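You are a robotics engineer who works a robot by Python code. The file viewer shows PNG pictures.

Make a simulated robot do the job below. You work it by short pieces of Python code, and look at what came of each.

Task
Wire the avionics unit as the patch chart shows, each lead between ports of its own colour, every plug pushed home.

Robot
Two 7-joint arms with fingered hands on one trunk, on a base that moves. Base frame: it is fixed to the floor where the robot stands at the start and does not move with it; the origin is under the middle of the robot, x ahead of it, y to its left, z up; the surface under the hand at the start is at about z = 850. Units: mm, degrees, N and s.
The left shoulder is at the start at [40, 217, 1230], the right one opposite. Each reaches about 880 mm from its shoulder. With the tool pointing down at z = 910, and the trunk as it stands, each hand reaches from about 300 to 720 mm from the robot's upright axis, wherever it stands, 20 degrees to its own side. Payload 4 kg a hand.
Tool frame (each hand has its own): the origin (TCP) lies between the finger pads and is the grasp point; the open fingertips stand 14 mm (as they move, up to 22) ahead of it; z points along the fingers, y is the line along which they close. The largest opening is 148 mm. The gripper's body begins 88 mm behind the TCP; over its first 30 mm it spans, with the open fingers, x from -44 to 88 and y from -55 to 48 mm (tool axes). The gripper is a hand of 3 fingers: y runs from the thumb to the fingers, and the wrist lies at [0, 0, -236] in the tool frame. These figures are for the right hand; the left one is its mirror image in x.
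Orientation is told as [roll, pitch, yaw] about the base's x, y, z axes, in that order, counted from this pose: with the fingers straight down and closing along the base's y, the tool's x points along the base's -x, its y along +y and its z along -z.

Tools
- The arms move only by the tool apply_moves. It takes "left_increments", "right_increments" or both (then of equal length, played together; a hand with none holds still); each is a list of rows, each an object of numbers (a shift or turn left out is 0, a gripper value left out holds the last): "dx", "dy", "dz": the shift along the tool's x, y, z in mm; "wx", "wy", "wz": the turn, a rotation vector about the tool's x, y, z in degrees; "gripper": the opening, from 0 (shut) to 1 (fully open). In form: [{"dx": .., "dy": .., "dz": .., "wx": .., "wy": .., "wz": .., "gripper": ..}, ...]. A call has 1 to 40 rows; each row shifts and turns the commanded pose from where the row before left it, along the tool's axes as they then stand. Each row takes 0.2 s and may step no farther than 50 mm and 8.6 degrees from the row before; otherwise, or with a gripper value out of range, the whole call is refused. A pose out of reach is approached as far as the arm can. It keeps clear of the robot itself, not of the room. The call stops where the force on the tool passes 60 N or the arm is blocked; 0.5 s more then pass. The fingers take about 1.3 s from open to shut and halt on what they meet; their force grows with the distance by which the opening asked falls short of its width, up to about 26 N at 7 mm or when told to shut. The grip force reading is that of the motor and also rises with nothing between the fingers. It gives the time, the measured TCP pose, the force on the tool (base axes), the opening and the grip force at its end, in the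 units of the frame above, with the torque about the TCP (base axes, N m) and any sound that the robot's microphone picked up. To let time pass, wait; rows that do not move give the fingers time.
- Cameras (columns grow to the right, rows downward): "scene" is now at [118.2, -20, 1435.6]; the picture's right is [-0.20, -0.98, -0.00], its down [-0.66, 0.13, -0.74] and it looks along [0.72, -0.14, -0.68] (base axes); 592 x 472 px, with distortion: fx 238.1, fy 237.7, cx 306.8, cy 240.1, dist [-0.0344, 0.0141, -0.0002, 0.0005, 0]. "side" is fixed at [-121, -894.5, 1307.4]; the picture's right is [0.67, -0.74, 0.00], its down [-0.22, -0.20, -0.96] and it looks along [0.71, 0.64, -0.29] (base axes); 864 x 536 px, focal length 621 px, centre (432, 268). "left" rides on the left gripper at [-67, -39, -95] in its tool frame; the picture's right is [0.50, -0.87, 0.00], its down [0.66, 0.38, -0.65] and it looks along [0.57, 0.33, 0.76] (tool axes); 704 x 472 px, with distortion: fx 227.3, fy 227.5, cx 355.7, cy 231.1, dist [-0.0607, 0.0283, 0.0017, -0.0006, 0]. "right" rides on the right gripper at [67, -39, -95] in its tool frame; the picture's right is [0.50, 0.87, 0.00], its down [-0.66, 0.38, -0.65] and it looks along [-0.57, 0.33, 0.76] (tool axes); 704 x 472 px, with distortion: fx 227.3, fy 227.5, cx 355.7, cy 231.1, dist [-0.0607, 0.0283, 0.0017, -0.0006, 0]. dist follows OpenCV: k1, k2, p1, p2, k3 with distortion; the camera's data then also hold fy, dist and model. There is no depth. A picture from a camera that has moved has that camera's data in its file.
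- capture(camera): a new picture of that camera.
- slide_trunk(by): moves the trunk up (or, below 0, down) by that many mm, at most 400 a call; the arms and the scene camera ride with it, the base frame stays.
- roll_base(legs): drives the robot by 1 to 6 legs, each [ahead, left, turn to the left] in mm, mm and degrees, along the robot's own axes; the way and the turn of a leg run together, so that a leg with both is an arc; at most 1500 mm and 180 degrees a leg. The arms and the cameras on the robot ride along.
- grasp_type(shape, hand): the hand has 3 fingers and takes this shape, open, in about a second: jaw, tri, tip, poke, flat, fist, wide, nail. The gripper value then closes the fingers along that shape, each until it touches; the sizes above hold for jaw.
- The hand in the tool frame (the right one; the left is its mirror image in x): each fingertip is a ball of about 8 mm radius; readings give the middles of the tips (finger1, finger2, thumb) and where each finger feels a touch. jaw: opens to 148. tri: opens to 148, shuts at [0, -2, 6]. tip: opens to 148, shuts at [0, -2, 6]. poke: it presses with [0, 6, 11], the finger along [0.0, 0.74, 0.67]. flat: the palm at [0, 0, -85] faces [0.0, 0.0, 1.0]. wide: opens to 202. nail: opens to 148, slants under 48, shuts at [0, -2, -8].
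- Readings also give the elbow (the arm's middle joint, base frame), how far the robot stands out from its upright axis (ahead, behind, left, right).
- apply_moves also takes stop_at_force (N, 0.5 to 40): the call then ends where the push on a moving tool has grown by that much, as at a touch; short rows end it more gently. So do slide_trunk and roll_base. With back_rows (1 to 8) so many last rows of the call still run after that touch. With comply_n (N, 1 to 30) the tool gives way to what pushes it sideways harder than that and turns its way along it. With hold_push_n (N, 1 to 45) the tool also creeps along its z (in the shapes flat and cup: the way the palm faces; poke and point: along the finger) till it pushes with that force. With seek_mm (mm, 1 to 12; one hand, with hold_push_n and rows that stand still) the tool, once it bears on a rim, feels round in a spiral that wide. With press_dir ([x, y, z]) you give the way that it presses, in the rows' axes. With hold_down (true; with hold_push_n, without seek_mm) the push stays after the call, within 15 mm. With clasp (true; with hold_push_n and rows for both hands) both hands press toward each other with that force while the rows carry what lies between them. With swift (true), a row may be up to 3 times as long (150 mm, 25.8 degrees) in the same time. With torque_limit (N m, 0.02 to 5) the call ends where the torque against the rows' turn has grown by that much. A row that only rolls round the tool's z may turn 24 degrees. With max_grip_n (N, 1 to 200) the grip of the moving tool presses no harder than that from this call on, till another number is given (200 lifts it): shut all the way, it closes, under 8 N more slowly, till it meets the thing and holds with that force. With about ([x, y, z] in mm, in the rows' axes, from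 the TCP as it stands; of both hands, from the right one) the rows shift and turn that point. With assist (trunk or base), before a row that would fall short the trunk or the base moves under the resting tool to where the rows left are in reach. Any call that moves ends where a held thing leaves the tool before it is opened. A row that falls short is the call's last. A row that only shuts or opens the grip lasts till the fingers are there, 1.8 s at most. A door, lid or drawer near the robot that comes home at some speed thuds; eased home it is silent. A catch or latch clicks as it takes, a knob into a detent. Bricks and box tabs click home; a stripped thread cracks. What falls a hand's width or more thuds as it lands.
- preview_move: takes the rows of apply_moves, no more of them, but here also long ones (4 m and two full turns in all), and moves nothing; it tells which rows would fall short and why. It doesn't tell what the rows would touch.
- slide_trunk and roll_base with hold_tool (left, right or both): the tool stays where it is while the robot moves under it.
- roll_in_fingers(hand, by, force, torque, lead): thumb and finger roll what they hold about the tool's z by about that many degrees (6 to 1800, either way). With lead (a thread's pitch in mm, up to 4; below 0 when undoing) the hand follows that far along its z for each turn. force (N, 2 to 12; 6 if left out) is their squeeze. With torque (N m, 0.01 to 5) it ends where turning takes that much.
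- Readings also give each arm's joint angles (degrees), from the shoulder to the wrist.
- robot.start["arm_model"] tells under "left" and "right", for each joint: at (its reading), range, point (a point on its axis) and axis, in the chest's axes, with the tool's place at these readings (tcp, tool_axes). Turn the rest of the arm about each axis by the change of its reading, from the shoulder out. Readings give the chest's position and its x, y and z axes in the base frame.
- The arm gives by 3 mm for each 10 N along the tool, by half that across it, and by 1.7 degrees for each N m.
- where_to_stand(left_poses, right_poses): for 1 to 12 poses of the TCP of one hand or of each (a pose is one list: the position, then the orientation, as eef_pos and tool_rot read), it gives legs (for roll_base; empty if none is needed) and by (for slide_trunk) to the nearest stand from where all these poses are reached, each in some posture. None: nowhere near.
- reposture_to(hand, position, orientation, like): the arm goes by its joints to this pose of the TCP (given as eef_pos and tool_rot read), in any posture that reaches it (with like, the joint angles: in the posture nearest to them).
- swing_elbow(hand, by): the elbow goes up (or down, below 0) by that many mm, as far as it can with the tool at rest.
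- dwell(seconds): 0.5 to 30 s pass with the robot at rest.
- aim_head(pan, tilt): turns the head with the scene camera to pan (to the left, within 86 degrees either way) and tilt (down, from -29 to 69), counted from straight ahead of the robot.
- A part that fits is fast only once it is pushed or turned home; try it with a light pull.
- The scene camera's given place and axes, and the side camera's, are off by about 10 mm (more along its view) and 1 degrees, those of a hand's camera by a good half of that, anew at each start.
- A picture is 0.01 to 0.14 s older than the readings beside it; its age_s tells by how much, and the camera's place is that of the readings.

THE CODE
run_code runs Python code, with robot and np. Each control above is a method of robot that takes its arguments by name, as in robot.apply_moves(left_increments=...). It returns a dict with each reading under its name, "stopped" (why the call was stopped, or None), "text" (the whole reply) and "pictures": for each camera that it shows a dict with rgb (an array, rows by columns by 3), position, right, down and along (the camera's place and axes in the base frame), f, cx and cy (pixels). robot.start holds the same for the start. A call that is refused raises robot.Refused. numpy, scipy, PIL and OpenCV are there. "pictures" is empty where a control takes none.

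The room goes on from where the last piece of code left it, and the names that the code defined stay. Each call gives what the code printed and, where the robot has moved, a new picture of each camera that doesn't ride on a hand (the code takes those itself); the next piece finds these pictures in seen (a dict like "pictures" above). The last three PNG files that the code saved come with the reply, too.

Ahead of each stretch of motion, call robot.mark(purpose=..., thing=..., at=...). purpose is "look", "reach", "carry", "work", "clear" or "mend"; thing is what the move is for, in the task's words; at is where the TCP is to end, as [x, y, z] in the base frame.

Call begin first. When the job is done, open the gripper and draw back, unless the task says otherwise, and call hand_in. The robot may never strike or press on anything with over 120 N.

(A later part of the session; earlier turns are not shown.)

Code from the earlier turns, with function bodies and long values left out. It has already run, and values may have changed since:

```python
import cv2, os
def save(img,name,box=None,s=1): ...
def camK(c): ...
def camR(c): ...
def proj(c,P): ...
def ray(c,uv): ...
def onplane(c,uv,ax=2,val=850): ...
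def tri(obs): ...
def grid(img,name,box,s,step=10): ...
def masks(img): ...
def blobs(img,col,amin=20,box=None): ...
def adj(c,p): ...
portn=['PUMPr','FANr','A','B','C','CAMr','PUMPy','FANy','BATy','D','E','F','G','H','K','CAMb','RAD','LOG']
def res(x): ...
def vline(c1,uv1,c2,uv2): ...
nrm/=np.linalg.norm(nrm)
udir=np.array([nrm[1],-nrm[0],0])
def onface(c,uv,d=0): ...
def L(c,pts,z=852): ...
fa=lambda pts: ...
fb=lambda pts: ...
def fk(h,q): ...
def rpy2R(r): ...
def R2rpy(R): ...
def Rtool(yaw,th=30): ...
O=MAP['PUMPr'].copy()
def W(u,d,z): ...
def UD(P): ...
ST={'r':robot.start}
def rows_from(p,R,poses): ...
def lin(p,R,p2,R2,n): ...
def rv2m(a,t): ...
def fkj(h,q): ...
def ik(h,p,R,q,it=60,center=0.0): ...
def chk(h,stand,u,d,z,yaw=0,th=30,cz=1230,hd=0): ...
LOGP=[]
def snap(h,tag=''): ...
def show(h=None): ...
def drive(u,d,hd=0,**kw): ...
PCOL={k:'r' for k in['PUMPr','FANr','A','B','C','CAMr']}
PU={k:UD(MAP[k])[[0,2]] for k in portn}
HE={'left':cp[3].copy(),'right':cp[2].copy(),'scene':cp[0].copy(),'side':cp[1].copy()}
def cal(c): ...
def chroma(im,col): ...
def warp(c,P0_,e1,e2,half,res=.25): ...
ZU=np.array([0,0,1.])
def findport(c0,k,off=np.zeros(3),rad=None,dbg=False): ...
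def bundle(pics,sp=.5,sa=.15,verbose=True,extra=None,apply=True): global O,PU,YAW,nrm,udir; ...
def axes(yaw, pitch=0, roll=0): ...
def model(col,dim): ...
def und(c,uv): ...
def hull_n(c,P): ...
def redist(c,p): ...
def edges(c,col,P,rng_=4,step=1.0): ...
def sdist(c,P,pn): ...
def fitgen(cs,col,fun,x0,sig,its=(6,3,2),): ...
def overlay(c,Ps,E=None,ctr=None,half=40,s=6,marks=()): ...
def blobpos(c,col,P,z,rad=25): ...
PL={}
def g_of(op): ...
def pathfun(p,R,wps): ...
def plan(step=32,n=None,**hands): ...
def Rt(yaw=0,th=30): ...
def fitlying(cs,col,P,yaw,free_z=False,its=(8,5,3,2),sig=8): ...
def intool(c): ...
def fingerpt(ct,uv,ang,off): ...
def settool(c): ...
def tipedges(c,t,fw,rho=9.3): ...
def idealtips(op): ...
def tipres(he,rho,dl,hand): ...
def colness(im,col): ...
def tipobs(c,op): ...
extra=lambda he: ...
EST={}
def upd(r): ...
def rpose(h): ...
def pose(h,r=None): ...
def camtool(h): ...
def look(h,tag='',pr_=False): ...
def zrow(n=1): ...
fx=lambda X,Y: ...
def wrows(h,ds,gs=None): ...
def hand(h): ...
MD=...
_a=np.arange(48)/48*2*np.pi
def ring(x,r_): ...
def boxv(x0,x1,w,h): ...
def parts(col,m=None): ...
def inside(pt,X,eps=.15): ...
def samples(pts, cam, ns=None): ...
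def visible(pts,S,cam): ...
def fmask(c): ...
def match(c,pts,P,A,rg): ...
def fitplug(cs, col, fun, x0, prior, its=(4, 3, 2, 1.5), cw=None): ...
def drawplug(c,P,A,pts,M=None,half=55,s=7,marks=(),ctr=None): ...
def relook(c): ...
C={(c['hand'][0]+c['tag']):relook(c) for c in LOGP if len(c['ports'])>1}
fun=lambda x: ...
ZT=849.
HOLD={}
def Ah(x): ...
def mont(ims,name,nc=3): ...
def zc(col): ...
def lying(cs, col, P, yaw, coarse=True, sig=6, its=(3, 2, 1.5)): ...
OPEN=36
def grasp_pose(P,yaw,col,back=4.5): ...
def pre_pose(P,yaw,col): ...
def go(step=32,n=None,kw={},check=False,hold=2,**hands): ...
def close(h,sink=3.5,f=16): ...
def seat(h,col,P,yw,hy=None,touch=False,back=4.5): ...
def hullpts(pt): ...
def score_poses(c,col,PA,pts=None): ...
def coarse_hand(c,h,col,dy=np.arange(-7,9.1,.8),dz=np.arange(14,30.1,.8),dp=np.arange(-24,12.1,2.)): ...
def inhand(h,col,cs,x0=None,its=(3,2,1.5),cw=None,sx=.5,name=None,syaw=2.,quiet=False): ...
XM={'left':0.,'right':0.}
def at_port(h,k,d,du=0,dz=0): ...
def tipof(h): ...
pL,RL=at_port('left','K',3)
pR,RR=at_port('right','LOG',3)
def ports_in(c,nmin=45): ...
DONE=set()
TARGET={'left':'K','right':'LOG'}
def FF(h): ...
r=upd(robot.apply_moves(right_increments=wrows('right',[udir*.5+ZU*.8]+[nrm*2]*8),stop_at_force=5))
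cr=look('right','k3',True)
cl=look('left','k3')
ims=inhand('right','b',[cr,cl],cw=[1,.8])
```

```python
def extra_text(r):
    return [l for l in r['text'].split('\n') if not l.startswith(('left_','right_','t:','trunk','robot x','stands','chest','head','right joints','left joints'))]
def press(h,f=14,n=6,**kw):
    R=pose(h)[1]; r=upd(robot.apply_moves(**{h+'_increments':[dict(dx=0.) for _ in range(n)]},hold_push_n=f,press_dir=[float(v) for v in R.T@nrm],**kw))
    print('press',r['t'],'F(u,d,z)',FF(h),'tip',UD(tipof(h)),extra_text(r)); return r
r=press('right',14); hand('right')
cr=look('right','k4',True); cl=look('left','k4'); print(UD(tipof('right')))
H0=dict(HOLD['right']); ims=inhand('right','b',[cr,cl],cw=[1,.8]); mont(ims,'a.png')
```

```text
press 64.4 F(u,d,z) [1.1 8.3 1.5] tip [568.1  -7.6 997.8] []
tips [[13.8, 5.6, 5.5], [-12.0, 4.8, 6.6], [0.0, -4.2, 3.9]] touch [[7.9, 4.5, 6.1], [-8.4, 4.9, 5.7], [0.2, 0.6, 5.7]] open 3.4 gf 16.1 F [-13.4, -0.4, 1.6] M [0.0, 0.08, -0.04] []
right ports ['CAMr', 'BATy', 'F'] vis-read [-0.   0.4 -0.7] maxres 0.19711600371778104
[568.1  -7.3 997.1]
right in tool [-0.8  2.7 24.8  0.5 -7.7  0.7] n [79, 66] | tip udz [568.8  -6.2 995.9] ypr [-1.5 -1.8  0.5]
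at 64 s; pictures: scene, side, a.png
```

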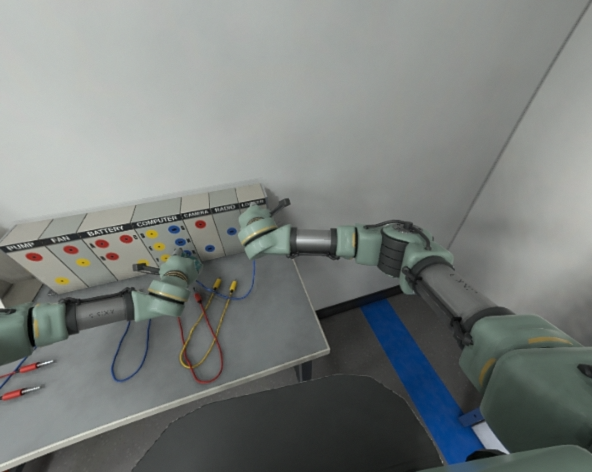

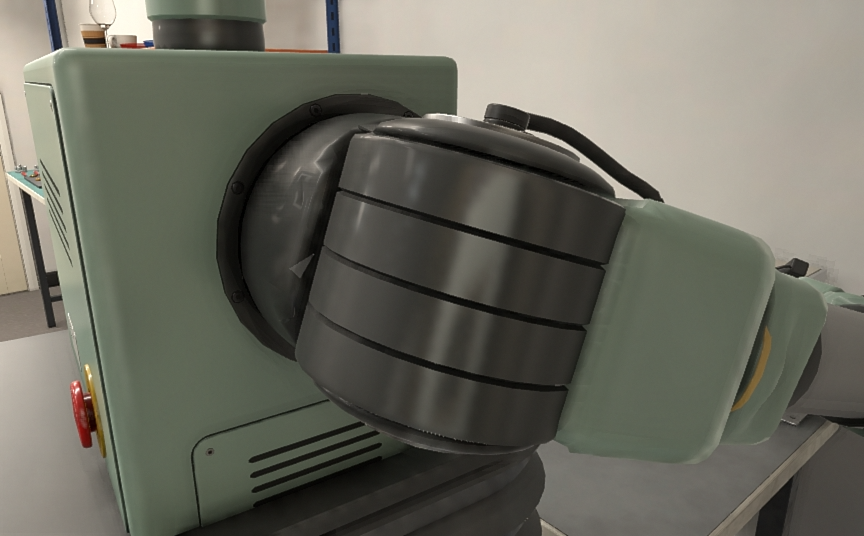

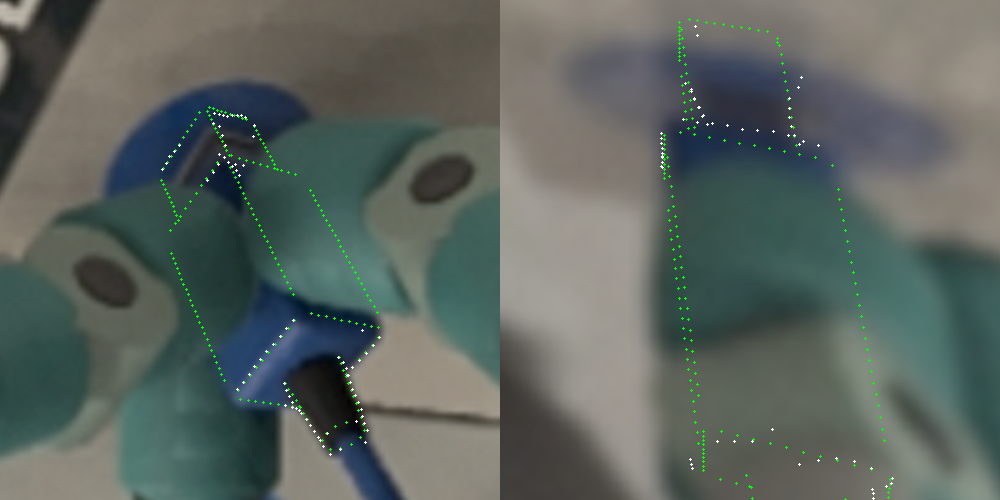

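```python
HOLD['right']=H0
R=pose('right')[1]
r=upd(robot.apply_moves(right_increments=[dict(gripper=0.)]+[dict(dx=0.) for _ in range(6)],hold_push_n=22,press_dir=[float(v) for v in R.T@nrm],max_grip_n=24))
print(r['t'],FF('right'),UD(tipof('right')),extra_text(r)); hand('right')
cr=look('right','k5',True); cl=look('left','k5'); print(UD(tipof('right')))
ims=inhand('right','b',[cr,cl],cw=[1,.8]); mont(ims,'a.png')
```

```text
66.1 [ 2.5 15.2  3.3] [ 567.5  -16.1 1000.3] ['heard: snap']
tips [[12.8, 3.1, 5.8], [-12.4, 3.4, 6.5], [-0.6, -0.3, 1.3]] touch [[9.0, 3.5, 6.1], [-7.1, 3.2, 4.9], [0.8, 3.3, 2.6]] open 5.9 gf 24.2 F [-15.6, -0.8, 5.1] M [0.0, 0.11, -0.03] [('heard', 'snap')]
right ports ['CAMr', 'F'] vis-read [ 0.1  0.8 -1.8] maxres 0.17320050695019518
[567.7 -15.3 998.4]
right in tool [-0.8  3.5 25.7 -0.5 -5.1  0.2] n [39, 102] | tip udz [568.6 -14.9 996.8] ypr [-2.4  0.9 -0.1]
at 66 s; pictures: scene, side, a.png
```

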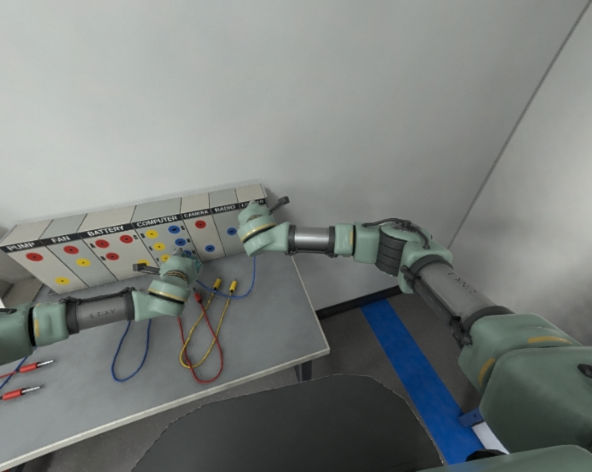

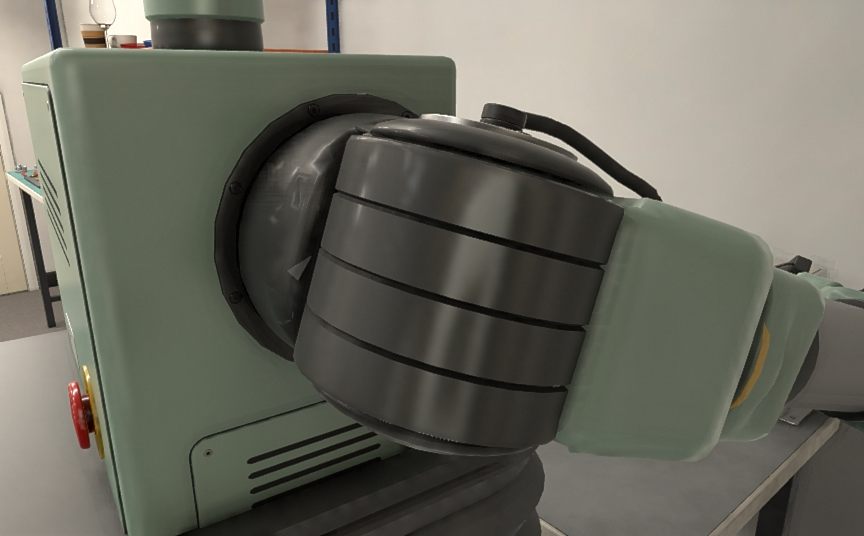

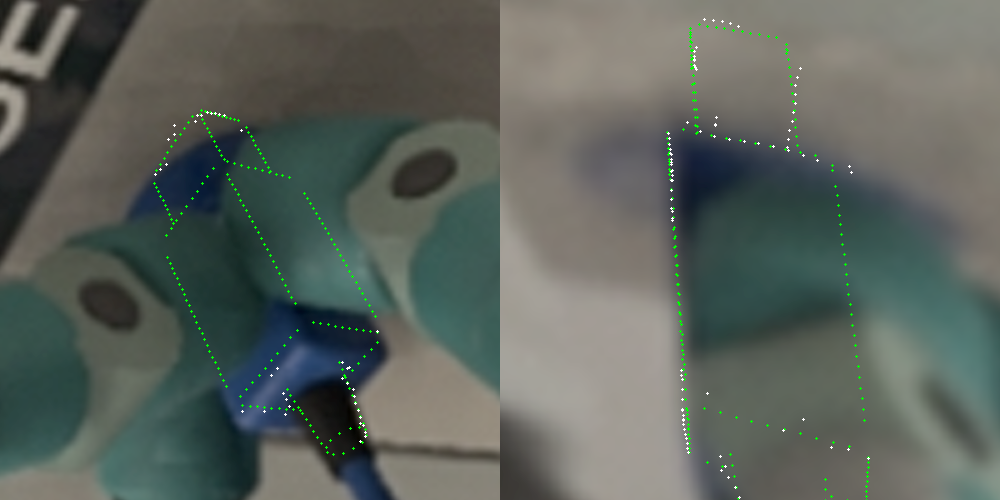

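```python
HOLD['right']=H0
def pull(h,f=4,n=6):
    R=pose(h)[1]; r=upd(robot.apply_moves(**{h+'_increments':[dict(dx=0.) for _ in range(n)]},hold_push_n=f,press_dir=[float(v) for v in -R.T@nrm]))
    F=np.array(r[h+'_wrist_force']); print('pull',r['t'],'F now',np.array([F@udir,-F@nrm,F[2]]),'tip',UD(tipof(h)),extra_text(r)); return r
r=pull('right'); hand('right')
cr=look('right','k6',True); cl=look('left','k6'); print(UD(tipof('right')))
Pk=W(PU['LOG'][0],0,PU['LOG'][1])
mont([drawplug(cr,Pk,axes(0),parts('b'),half=50,s=5),drawplug(cl,Pk,axes(0),parts('b'),half=25,s=10)],'a.png')
```

```text
pull 67.5 F now [ 0.2 -8.5  0.9] tip [567.3 -11.2 997.9] []
tips [[12.7, 2.6, 5.9], [-12.9, 1.8, 6.1], [-0.2, -2.2, 1.7]] touch [[8.4, 2.4, 6.1], [-8.0, 2.5, 6.8], [0.6, 3.0, 3.9]] open 5.1 gf 24.1 F [8.4, -1.2, 0.9] M [0.01, -0.03, 0.04] []
right ports ['CAMr', 'F'] vis-read [ 0.4 -0.8 -1.4] maxres 0.22036547733426914
[567.9 -12.1 996.5]
at 68 s; pictures: scene, side, a.png
```

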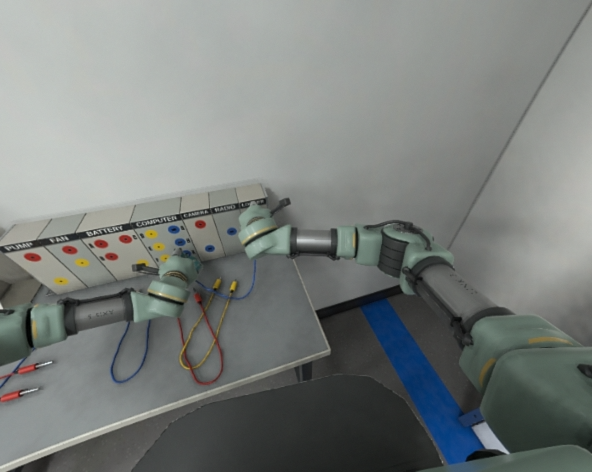

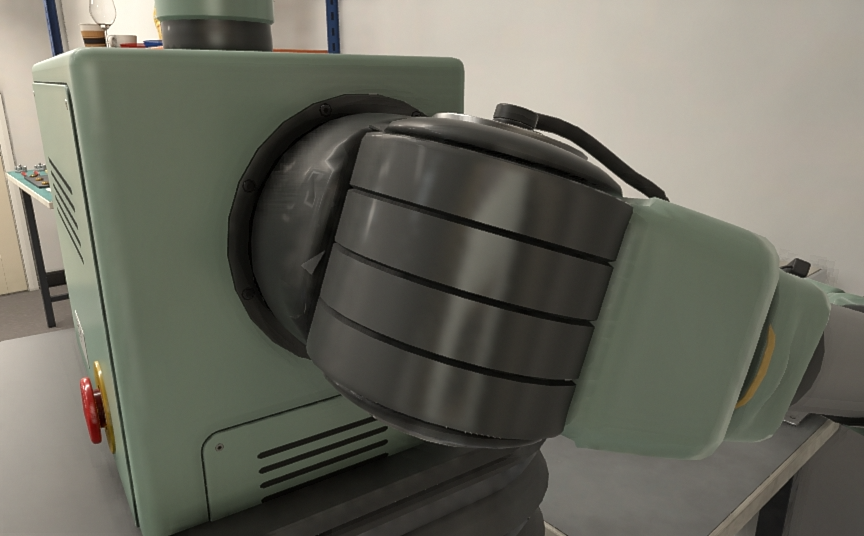

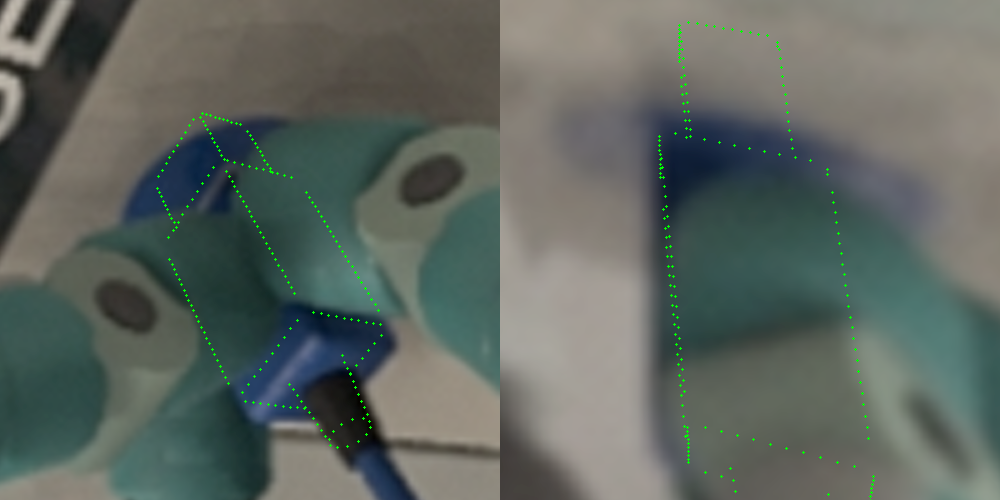

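```python
def seated(cs,k,col=None,half=45,its=(3,2,1.5)):
    col=col or PCOL[k]; Pk=W(PU[k][0],0,PU[k][1]); pts=parts(col); pts=[pts[0],(pts[1][0],0,1.)+pts[1][3:],pts[2]]
    fun=lambda x:(Pk-nrm*x[0]+udir*x[1]+ZU*x[2],axes(x[3],x[4]),pts)
    G=[np.array([g_,0,0,0,pi]) for g_ in np.arange(-1,10,.5) for pi in(-2,0,2,4)]
    s_=sum(score_poses(c,col,[fun(x)[:2] for x in G],pts) for c in cs); x0=G[int(np.argmax(s_))]
    x,M,f=fitplug(cs,col,fun,x0,lambda x:np.r_[(x[0]-x0[0])/4,x[1:3]/.3,x[3:]/1.5],its)
    print('seated',k,'gap,du,dz,yaw,pitch',x,'n',[len(m['idx']) for m in M])
    return [drawplug(c,*fun(x),m,half=half,s=5) for c,m in zip(cs,M)]
robot.mark(purpose='clear',thing='blue plug in LOGGER',at=list(pose('right')[0]-nrm*45+ZU*22))
r=upd(robot.apply_moves(right_increments=wrows('right',[nrm*4,0*ZU,0*ZU,-nrm*6+ZU*3,-nrm*12+ZU*7,-nrm*12+ZU*7,-nrm*5+ZU*3,0*ZU],[None,g_of(OPEN)]+[None]*6),max_grip_n=16))
print(extra_text(r)); HOLD.pop('right'); DONE.add('LOG')
cr=look('right','k7',True); cl=look('left','k7'); hand('left')
ims=seated([cr,cl],'LOG'); mont(ims,'a.png')
```

```text
[]
right ports ['CAMr', 'D', 'G'] vis-read [ 0.1 -0.8 -1.7] maxres 0.10191171826602385
tips [[-12.6, 6.0, 5.4], [12.8, 6.0, 3.7], [-0.3, -3.6, 4.3]] touch [[-7.5, 6.0, 4.1], [8.2, 5.8, 3.5], [0.4, 2.0, 6.3]] open 8.9 gf 16.4 F [-0.6, 0.1, -0.8] M [-0.02, 0.03, 0.01] []
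seated LOG gap,du,dz,yaw,pitch [-0.5 -0.5 -0.7 -2.2  2.2] n [120, 144]
at 70 s; pictures: scene, side, a.png
```

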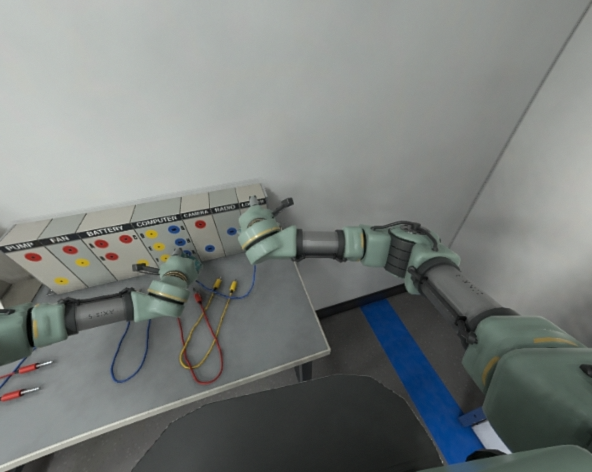

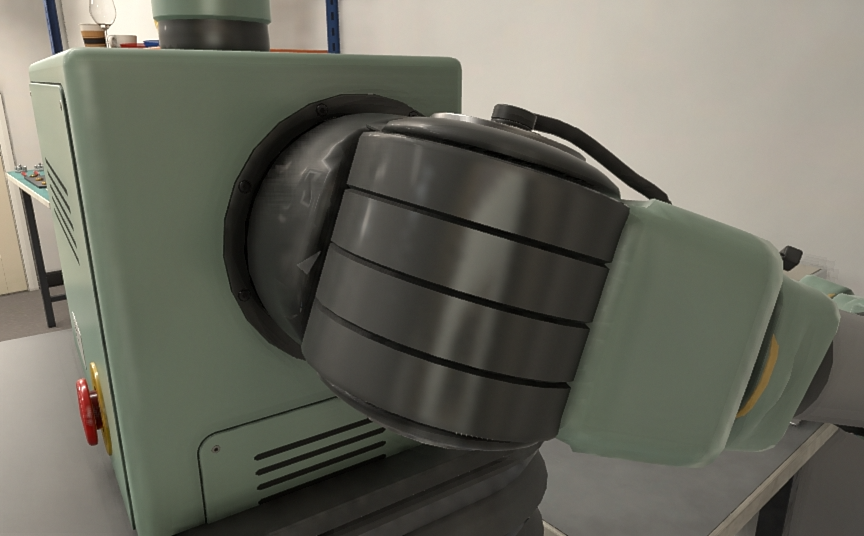

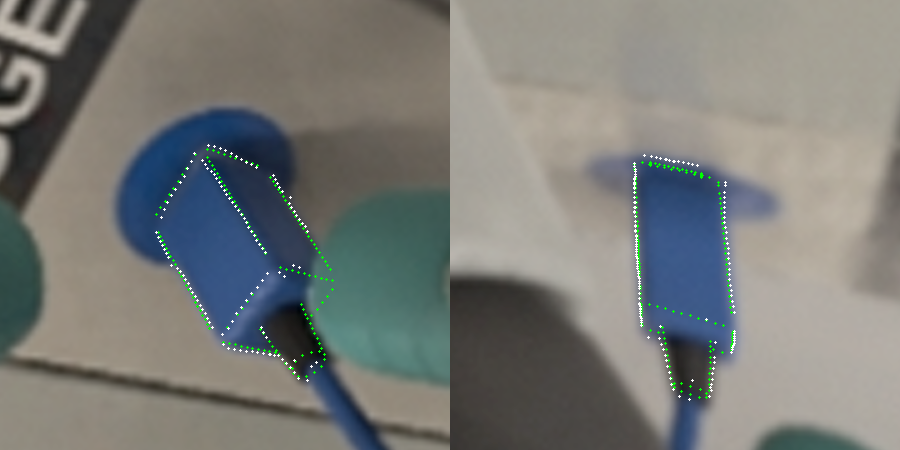

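```python
XM['right']=-.7
def snap(h,tag='',n=3):
    cs=[robot.capture(camera=h)['pictures'][h] for _ in range(n)]; c=cs[-1]
    good=[x['rgb'].astype(np.float32) for x in cs if np.abs(x['rgb'].astype(int)-c['rgb']).mean()<4]
    c['rgb']=np.round(np.mean(good,0)).astype(np.uint8); c['tag']=tag; c['hand']=h
    if h in('left','right'): c['tp'],c['tR']=pose(h); c['tips']=np.array(ST['r'][h+'_fingertips'])
    LOGP.append(c); return c
cl=look('left','k8',True); cr=look('right','k8')
HOLD['left']['x']=np.array([.1,2.2,21.4,-1,-7,0])
ims=inhand('left','b',[cl]); ims+=inhand('left','b',[cl,cr],cw=[1,.8]); mont(ims,'a.png')
```

```text
left ports ['CAMr', 'E', 'F', 'G', 'H'] vis-read [-2.9  0.4  0.3] maxres 0.22892485922236006
left in tool [ 0.7  3.1 21.9 -2.6 -9.3  0.9] n [89] | tip udz [336.9   4.  895.9] ypr [-1.7 -3.6  1. ]
left in tool [ 1.   3.2 22.2 -2.5 -9.1  0.8] n [90, 15] | tip udz [337.2   3.7 895.6] ypr [-1.7 -3.4  0.8]
at 70 s; pictures: a.png
```

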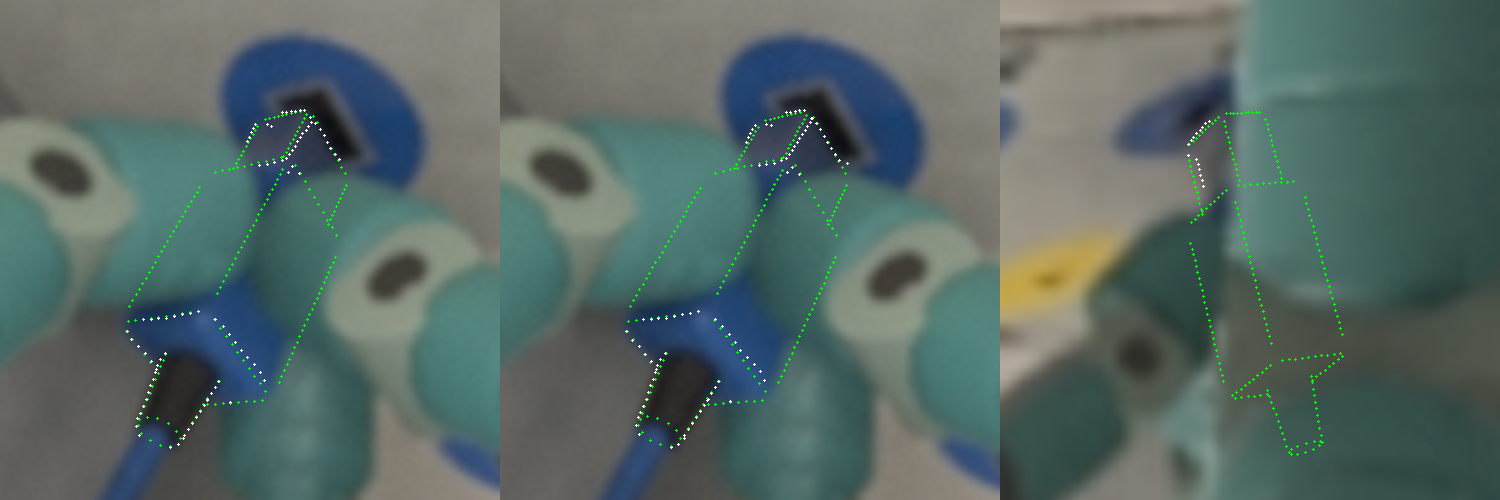

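```python
H=HOLD['left']; tp=H['P']+H['A'][:,0]*12.2; x=H['x'].copy(); x[3]=-1.5; x[4]=-8; x[5]=.4; H['A']=Ah(x); H['P']=tp-H['A'][:,0]*12.2; x[:3]=H['P']; H['x']=x
def feel(h,k,d0=2.,depth=9.,f=7,du=0,dz=0):
    p,R=pose(h); p1,R1=at_port(h,k,d0,du,dz); n=int(np.ceil(np.linalg.norm(p1-p)/4)); 
    ps=lin(p,R,p1,R1,max(n,1)); m=int(np.ceil((depth+d0)/2.5)); ps+=lin(p1,R1,p1+nrm*(depth+d0),R1,m)
    r=robot.apply_moves(**{h+'_increments':rows_from(p,R,ps)},stop_at_force=f); ST['r']=r; EST.clear()
    c=look(h,'feel'); t=UD(tipof(h)); F=np.array(r[h+'_wrist_force'])
    print('feel',k,(r['stopped'] or 'no stop')[:20],'of',len(ps),'tip-port',t-[PU[k][0],0,PU[k][1]],'F',np.array([F@udir,-F@nrm,F[2]]),r.get('heard'))
    return t[1],c
robot.mark(purpose='work',thing='blue plug into COMPUTER K',at=list(at_port('left','K',-12)[0]))
d,cl=feel('left','K')
p,R=pose('left'); mont([drawplug(cl,p+R@H['P'],R@H['A'],parts('b'),half=50,s=6)],'a.png')
```

```text
feel K stopped in row 6 (le of 6 tip-port [ 0.2 -4.4  0.3] F [-0.2  3.1  1.2] None
at 72 s; pictures: scene, side, a.png
```

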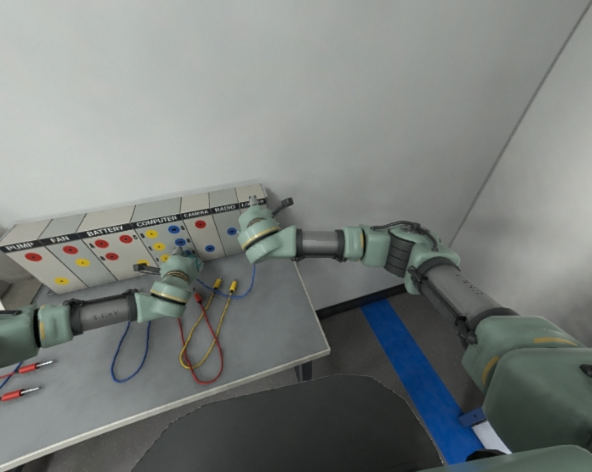

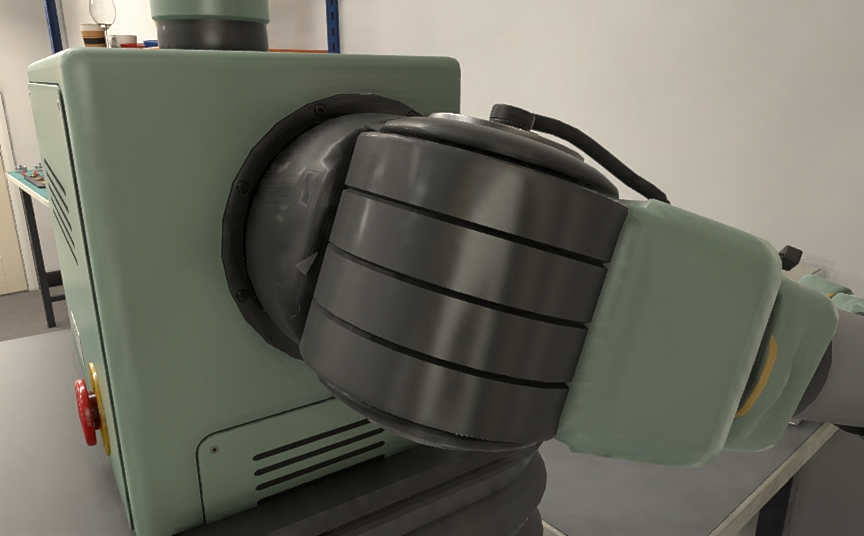

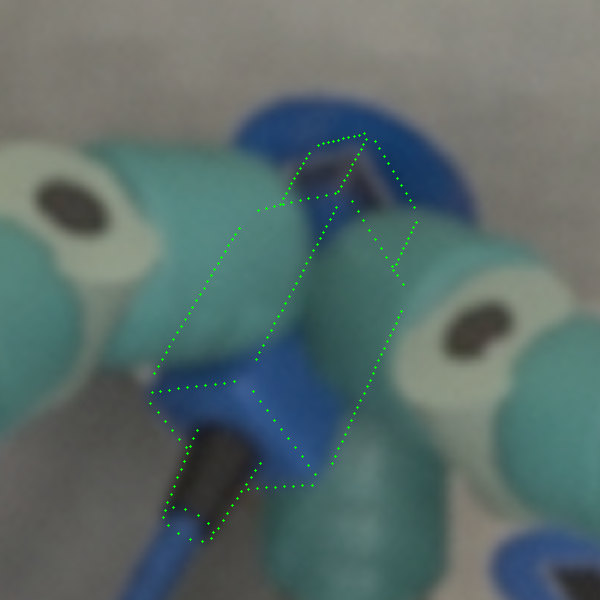

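```python
def Fn(h):
    F=np.array(ST['r'][h+'_wrist_force']); return np.array([F@udir,-F@nrm,F[2]])
def home(h,f=22,n=7,grip=22):
    R=pose(h)[1]
    r=upd(robot.apply_moves(**{h+'_increments':[dict(gripper=0.)]+[dict(dx=0.) for _ in range(n-1)]},hold_push_n=f,press_dir=[float(v) for v in R.T@nrm],max_grip_n=grip))
    print('home t',r['t'],'F',Fn(h),'tip d',UD(tipof(h))[1].round(1),extra_text(r),'gf',r[h+'_finger_force']); return 'snap' in str(r.get('heard'))
def pull(h,f=3,n=6):
    R=pose(h)[1]; d0=UD(tipof(h))[1]
    r=upd(robot.apply_moves(**{h+'_increments':[dict(dx=0.) for _ in range(n)]},hold_push_n=f,press_dir=[float(v) for v in -R.T@nrm]))
    d1=UD(tipof(h))[1]; print('pull F',Fn(h),'went back',round(d1-d0,1),extra_text(r)); return Fn(h)[1]<-1.5 and d1-d0<8
def release(h,k):
    robot.mark(purpose='clear',thing='plug in '+k,at=list(pose(h)[0]-nrm*35+ZU*20))
    rel=max(0,-Fn(h)[1])*.4
    r=upd(robot.apply_moves(**{h+'_increments':wrows(h,[nrm*rel,0*ZU,0*ZU,-nrm*6+ZU*3,-nrm*12+ZU*7,-nrm*12+ZU*7,-nrm*5+ZU*3,0*ZU],[None,g_of(OPEN)]+[None]*6)},max_grip_n=16))
    print(extra_text(r)); HOLD.pop(h); DONE.add(k); TARGET.pop(h,None)
    c=look(h,'rel'); return seated([c],k)
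sn=home('left')
if sn and pull('left'):
    ims=release('left','K'); cr=look('right','k9'); mont(ims+[LOGP[-2]['rgb']],'a.png')
```

```text
home t 74.3 F [-2.4 16.1  7.5] tip d -16.0 ['heard: snap'] gf 21.8
STOPPED: stopped in row 6 (left hand): the held thing left the tool; the commanded pose is now the measured one
pull F [0.1 2.9 0.8] went back 5.8 ['stopped in row 6 (left hand): the held thing left the tool; the commanded pose is now the measured one']
at 76 s; pictures: scene, side
```

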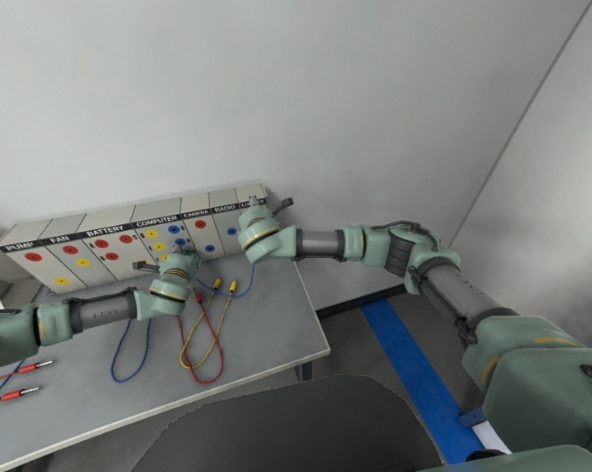

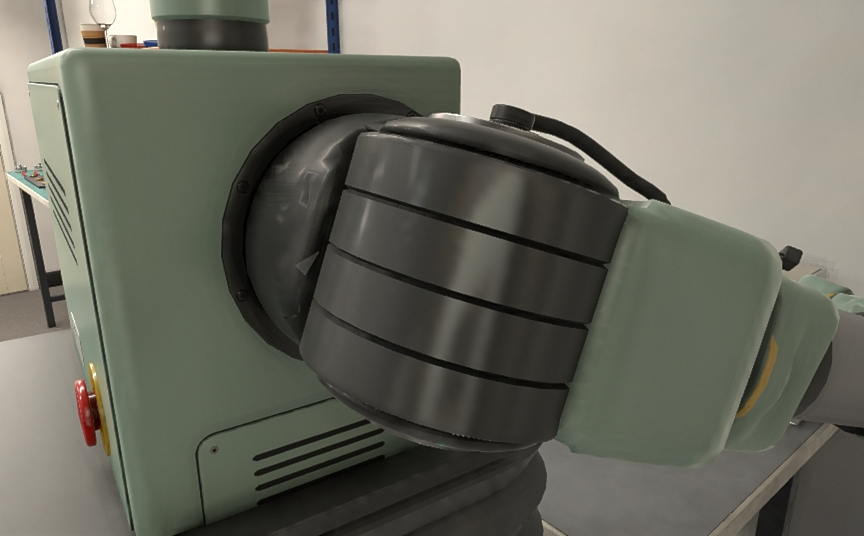

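```python
hand('left'); cl=look('left','k9',True); cr=look('right','k9'); show('left')
Pk=W(PU['K'][0],0,PU['K'][1])
mont([drawplug(cl,Pk,axes(0),parts('b'),half=50,s=6),drawplug(cr,Pk,axes(0),parts('b'),half=25,s=12)],'a.png')
```

```text
tips [[-11.0, -1.4, 6.8], [11.1, 0.0, 6.1], [0.4, -4.0, 4.1]] touch [[-7.2, 1.9, 12.1], [8.1, 1.2, 12.2], None] open 2.1 gf 22.2 F [-2.9, 0.3, 0.8] M [-0.01, 0.08, -0.01] []
left ports ['CAMr', 'E', 'F', 'G', 'H', 'CAMb'] vis-read [-2.9  1.3 -0.5] maxres 0.19092925228147806
left udz [334.7  22.7 912.4] rot [-8.1  0.5  1.4] F [-2.9, 0.3, 0.8] open 2.1 gf 22.2 q [  70.   40. -103.   98.   16.  -78.  -51.] elb [ 114.  355. 1119.]
at 76 s; pictures: a.png
```

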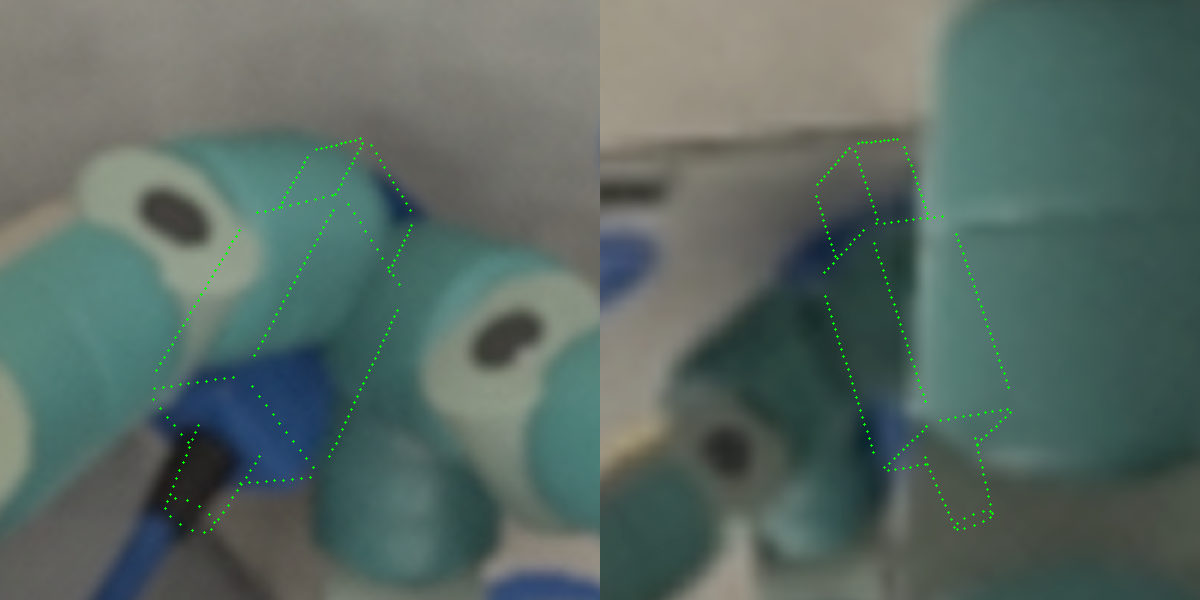

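```python
robot.mark(purpose='clear',thing='plug in K',at=list(pose('left')[0]-nrm*40+ZU*20))
r=upd(robot.apply_moves(left_increments=wrows('left',[-nrm*3+ZU*1,-nrm*2+ZU*1,-nrm*6+ZU*3,-nrm*12+ZU*6,-nrm*12+ZU*6,-nrm*5+ZU*3,0*ZU],[g_of(OPEN)]+[None]*6),max_grip_n=16))
print(extra_text(r)); HOLD.pop('left'); DONE.add('K'); TARGET.clear()
cl=look('left','k10',True); cr=look('right','k10',True)
ims=seated([cl],'K'); mont(ims+[cl['rgb'],cr['rgb']],'a.png',2)
```

```text
[]
left ports ['D', 'E', 'F', 'G', 'H', 'CAMb'] vis-read [-2.3  0.4 -0.1] maxres 0.1245979347613968
right ports ['CAMr', 'D', 'E'] vis-read [ 0.3 -0.7 -2.6] maxres 0.11811032303876345
seated K gap,du,dz,yaw,pitch [ 1.8 -0.2 -0.1 -0.7  0.8] n [96]
at 78 s; pictures: scene, side, a.png
```

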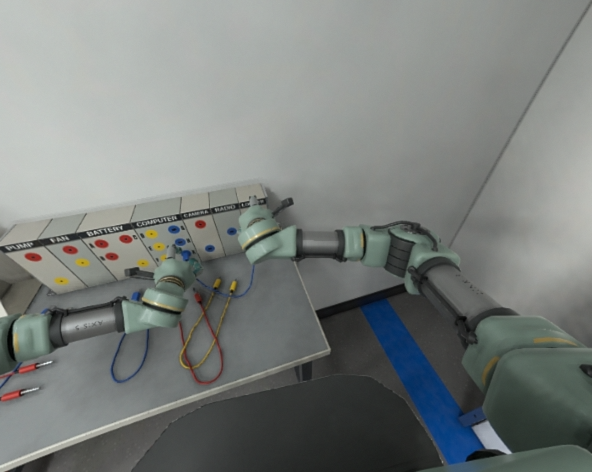

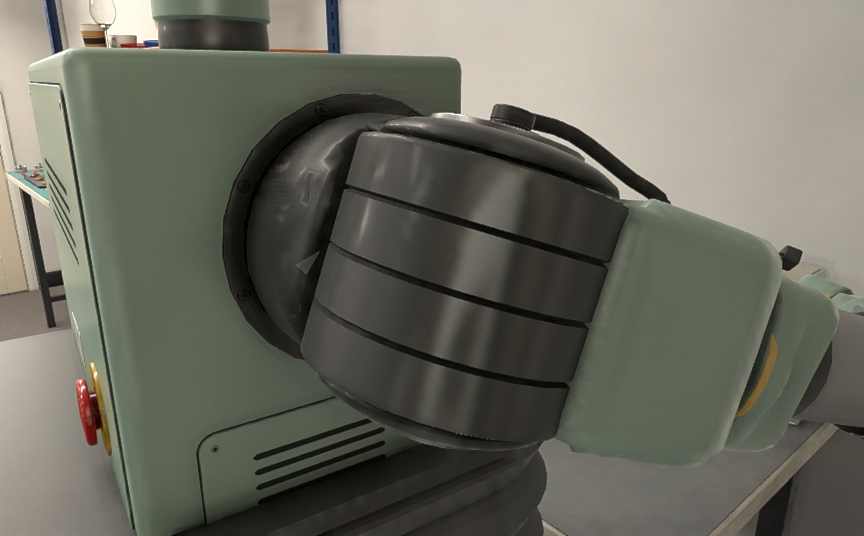

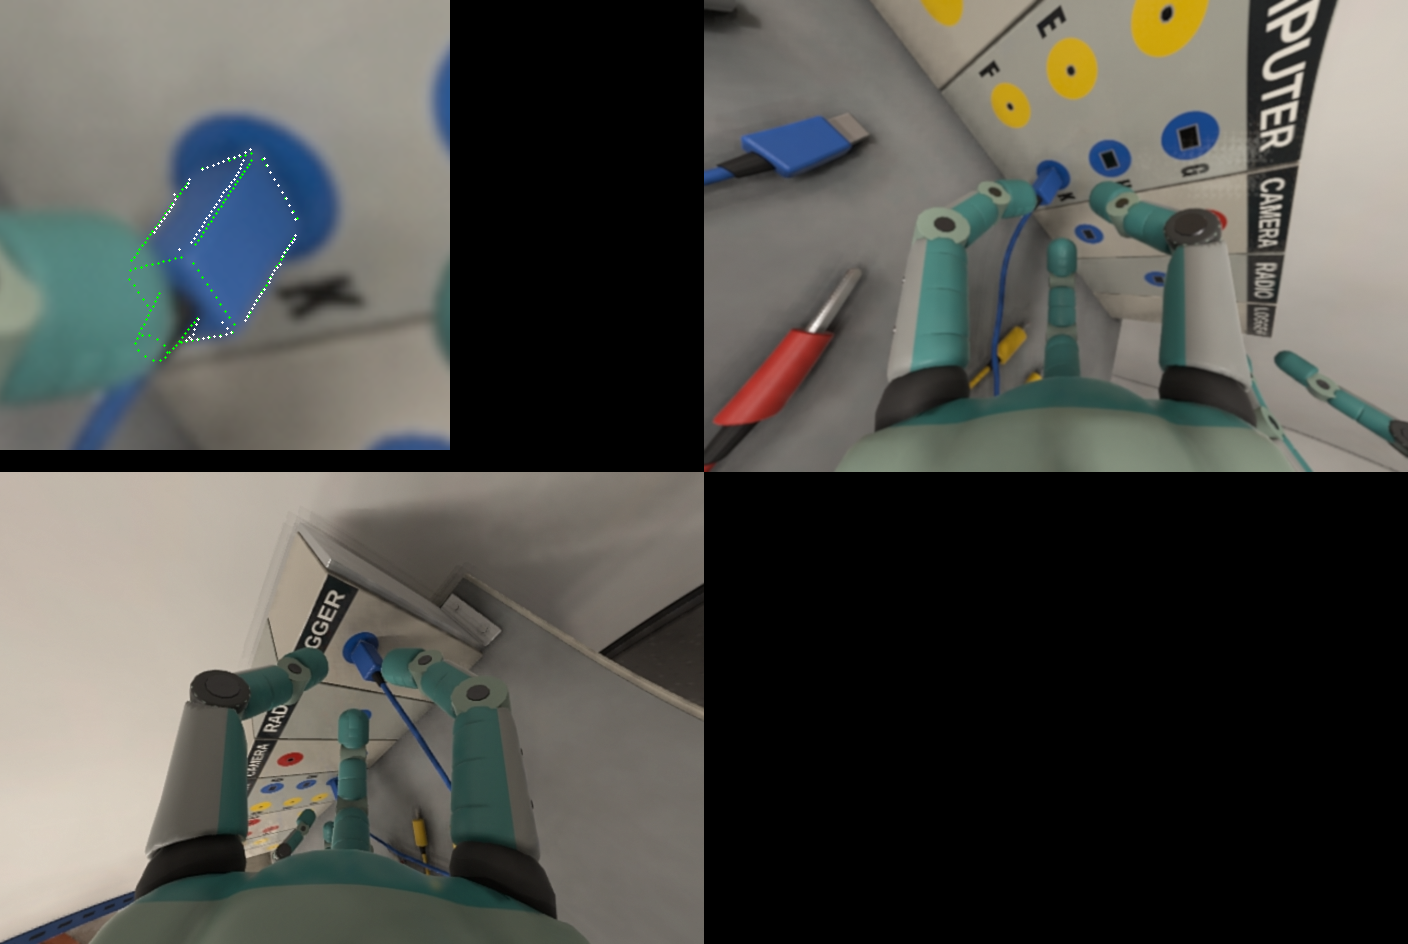

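```python
_=seated([cr],'LOG')
def topview(c,u0,u1,d0,d1,z=852,s=2.5):
    U,D=np.meshgrid(np.arange(u0,u1,1/s),np.arange(d0,d1,1/s)); P=O+U.reshape(-1,1)*udir-D.reshape(-1,1)*nrm+ZU*z
    q=(P-c['position'])@camR(c); bad=(q[:,2]<5)|(np.hypot(q[:,0],q[:,1])>2.1*q[:,2]); uv=proj(c,P); uv[bad]=-10; uv=uv.reshape(*U.shape,2).astype(np.float32)
    im=cv2.remap(c['rgb'],uv[...,0],uv[...,1],cv2.INTER_CUBIC)
    for u in range(int(np.ceil(u0/50))*50,u1,50): cv2.putText(im,str(u),(int((u-u0)*s)-12,22),0,.45,(255,255,0),1); cv2.line(im,(int((u-u0)*s),0),(int((u-u0)*s),8),(255,255,0),1)
    for d in range(int(np.ceil(d0/50))*50,d1,50): cv2.putText(im,str(d),(10,int((d-d0)*s)+5),0,.45,(255,255,0),1); cv2.line(im,(0,int((d-d0)*s)),(8,int((d-d0)*s)),(255,255,0),1)
    return im
def scene():
    c=robot.capture(camera='scene')['pictures']['scene']; c['rgb']=np.round(np.mean([c['rgb']]+[robot.capture(camera='scene')['pictures']['scene']['rgb'] for _ in range(2)],0)).astype(np.uint8); c['hand']='scene'; return adj(c,HE['scene'])
s_=scene()
mont([topview(s_,250,600,0,400,s=2),topview(C['rstart'],250,600,0,400,s=2)],'a.png')
save(C['lst1']['rgb'],'b.png',(0,200,200,460),3)
```

```text
seated LOG gap,du,dz,yaw,pitch [ 1.5 -0.3  0.2 -1.   0.1] n [118]
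at 78 s; pictures: a.png, b.png
```

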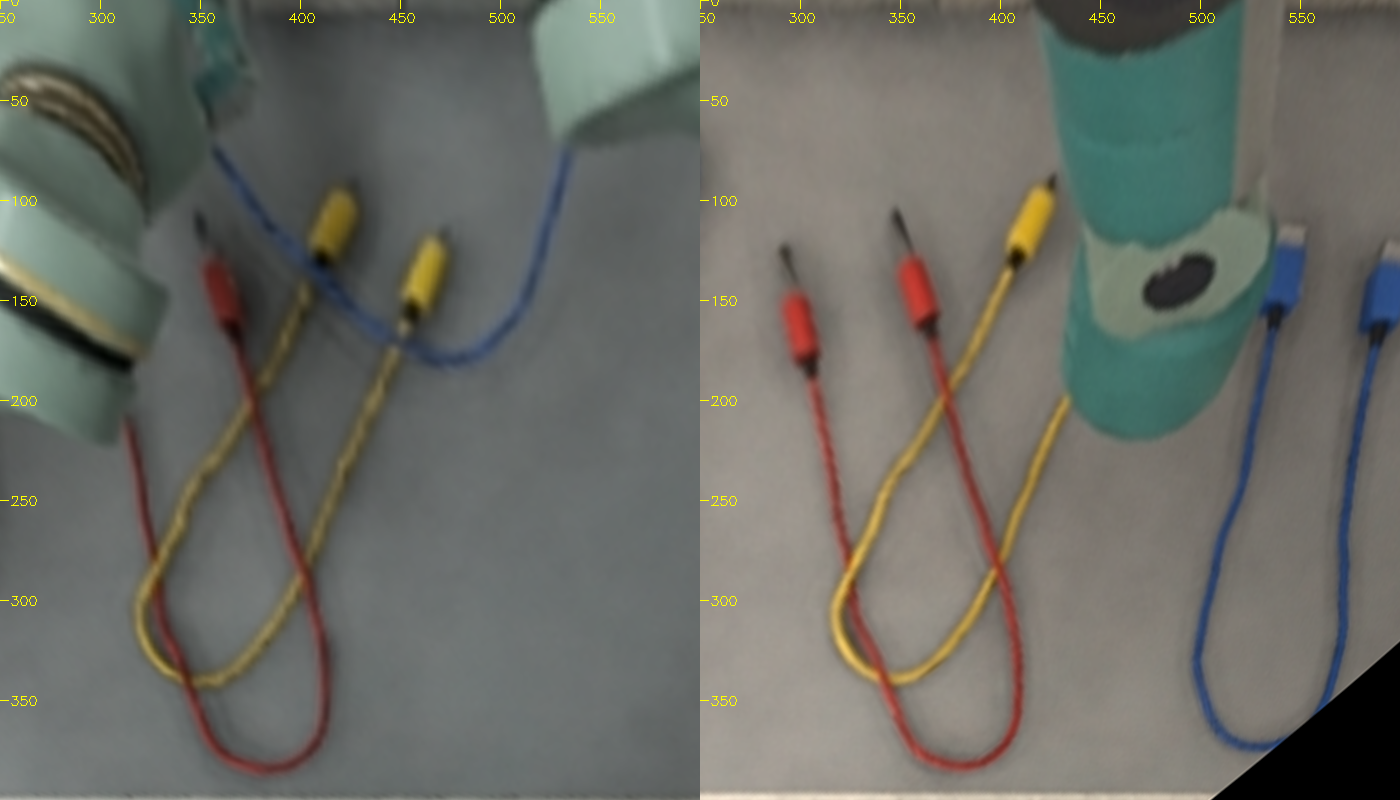

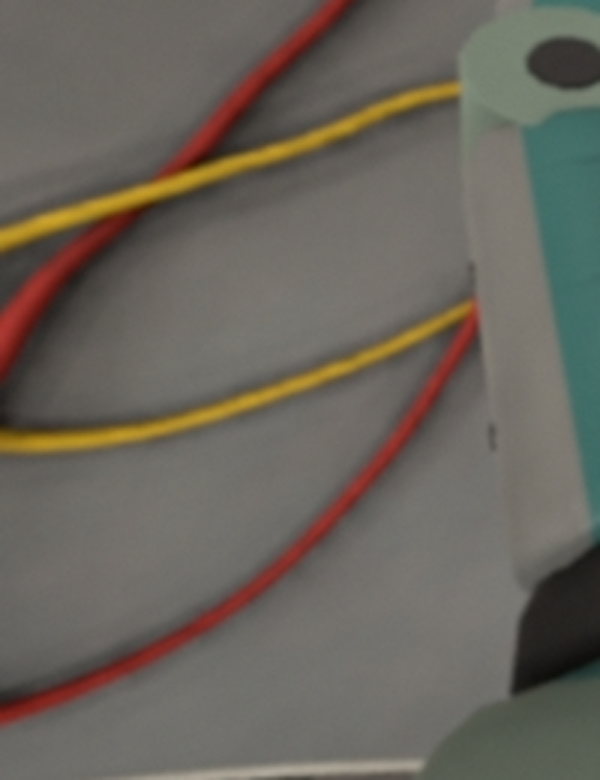

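```python
C={}
for c in LOGP:
    key=c['hand'][0]+c['tag']
    if key in('lst1','rrep','lk1','lk10','lp1','lp2','rh2','rh3','rk7','lh1','rst1','rh1b','rk10','lrep') and len(c.get('ports',{}))>0: C[key]=relook(c)
ims=[]; keys=['L','D','pl','pd','rl','r0','r1']
for k,vs,yw,P_ in[('R3a',['lst1','rrep','lk10','lk1'],13,W(299.5,165,856)),('Y3b',['lp1','lp2','rh2','rk10','lst1'],-20,W(461,138,856))]:
    col=k[0].lower(); cs=[C[v] for v in vs]
    fun=lambda x:x[:3]+model(col,x[4:])@axes(x[3]).T
    x,E,f=fitgen(cs,col,fun,np.r_[P_,yw,27,14],[5,5,3,8,3,3],its=(8,5,3)); print(k,UD(x[:3]),x[3:])
    m0=np.array([x[4]+.5,x[5]+.2]+[MD[col][q] for q in keys[2:]])
    fun=lambda x:(x[:3],axes(x[3]),parts(col,dict(zip(keys,x[4:]))))
    x0=np.r_[x[:3]+axes(x[3])[:,0]*m0[0]/2,x[3],m0]
    x,M,f=fitplug(cs,col,fun,x0,lambda x:np.r_[(x[4:]-m0)/3,(x[2]-x[5]/2-ZT)/.7],its=(6,4,3,2,1.5))
    print(UD(x[:3]),x[3],dict(zip(keys,x[4:].round(1).tolist()))); PL[k]=x
    ims+=[drawplug(c,*fun(x),m,half=(85 if v=='lk10' else 50),s=(3 if v=='lk10' else 5)) for c,m,v in list(zip(cs,M,vs))[:3]]
mont(ims,'a.png')
```

```text
R3a [301.  167.4 854.8] [12.9 27.1 13.4]
[298.3 153.8 854.1] 12.676739553869862 {'L': 27.5, 'D': 13.9, 'pl': 24.4, 'pd': 5.9, 'rl': 10.1, 'r0': 3.8, 'r1': 2.8}
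Y3b [461.4 138.5 855.4] [-23.   25.8  13.8]
[466.1 127.  855.2] -22.99236076692403 {'L': 26.6, 'D': 13.7, 'pl': 13.1, 'pd': 3.5, 'rl': 9.4, 'r0': 3.6, 'r1': 2.7}
at 78 s; pictures: a.png
```

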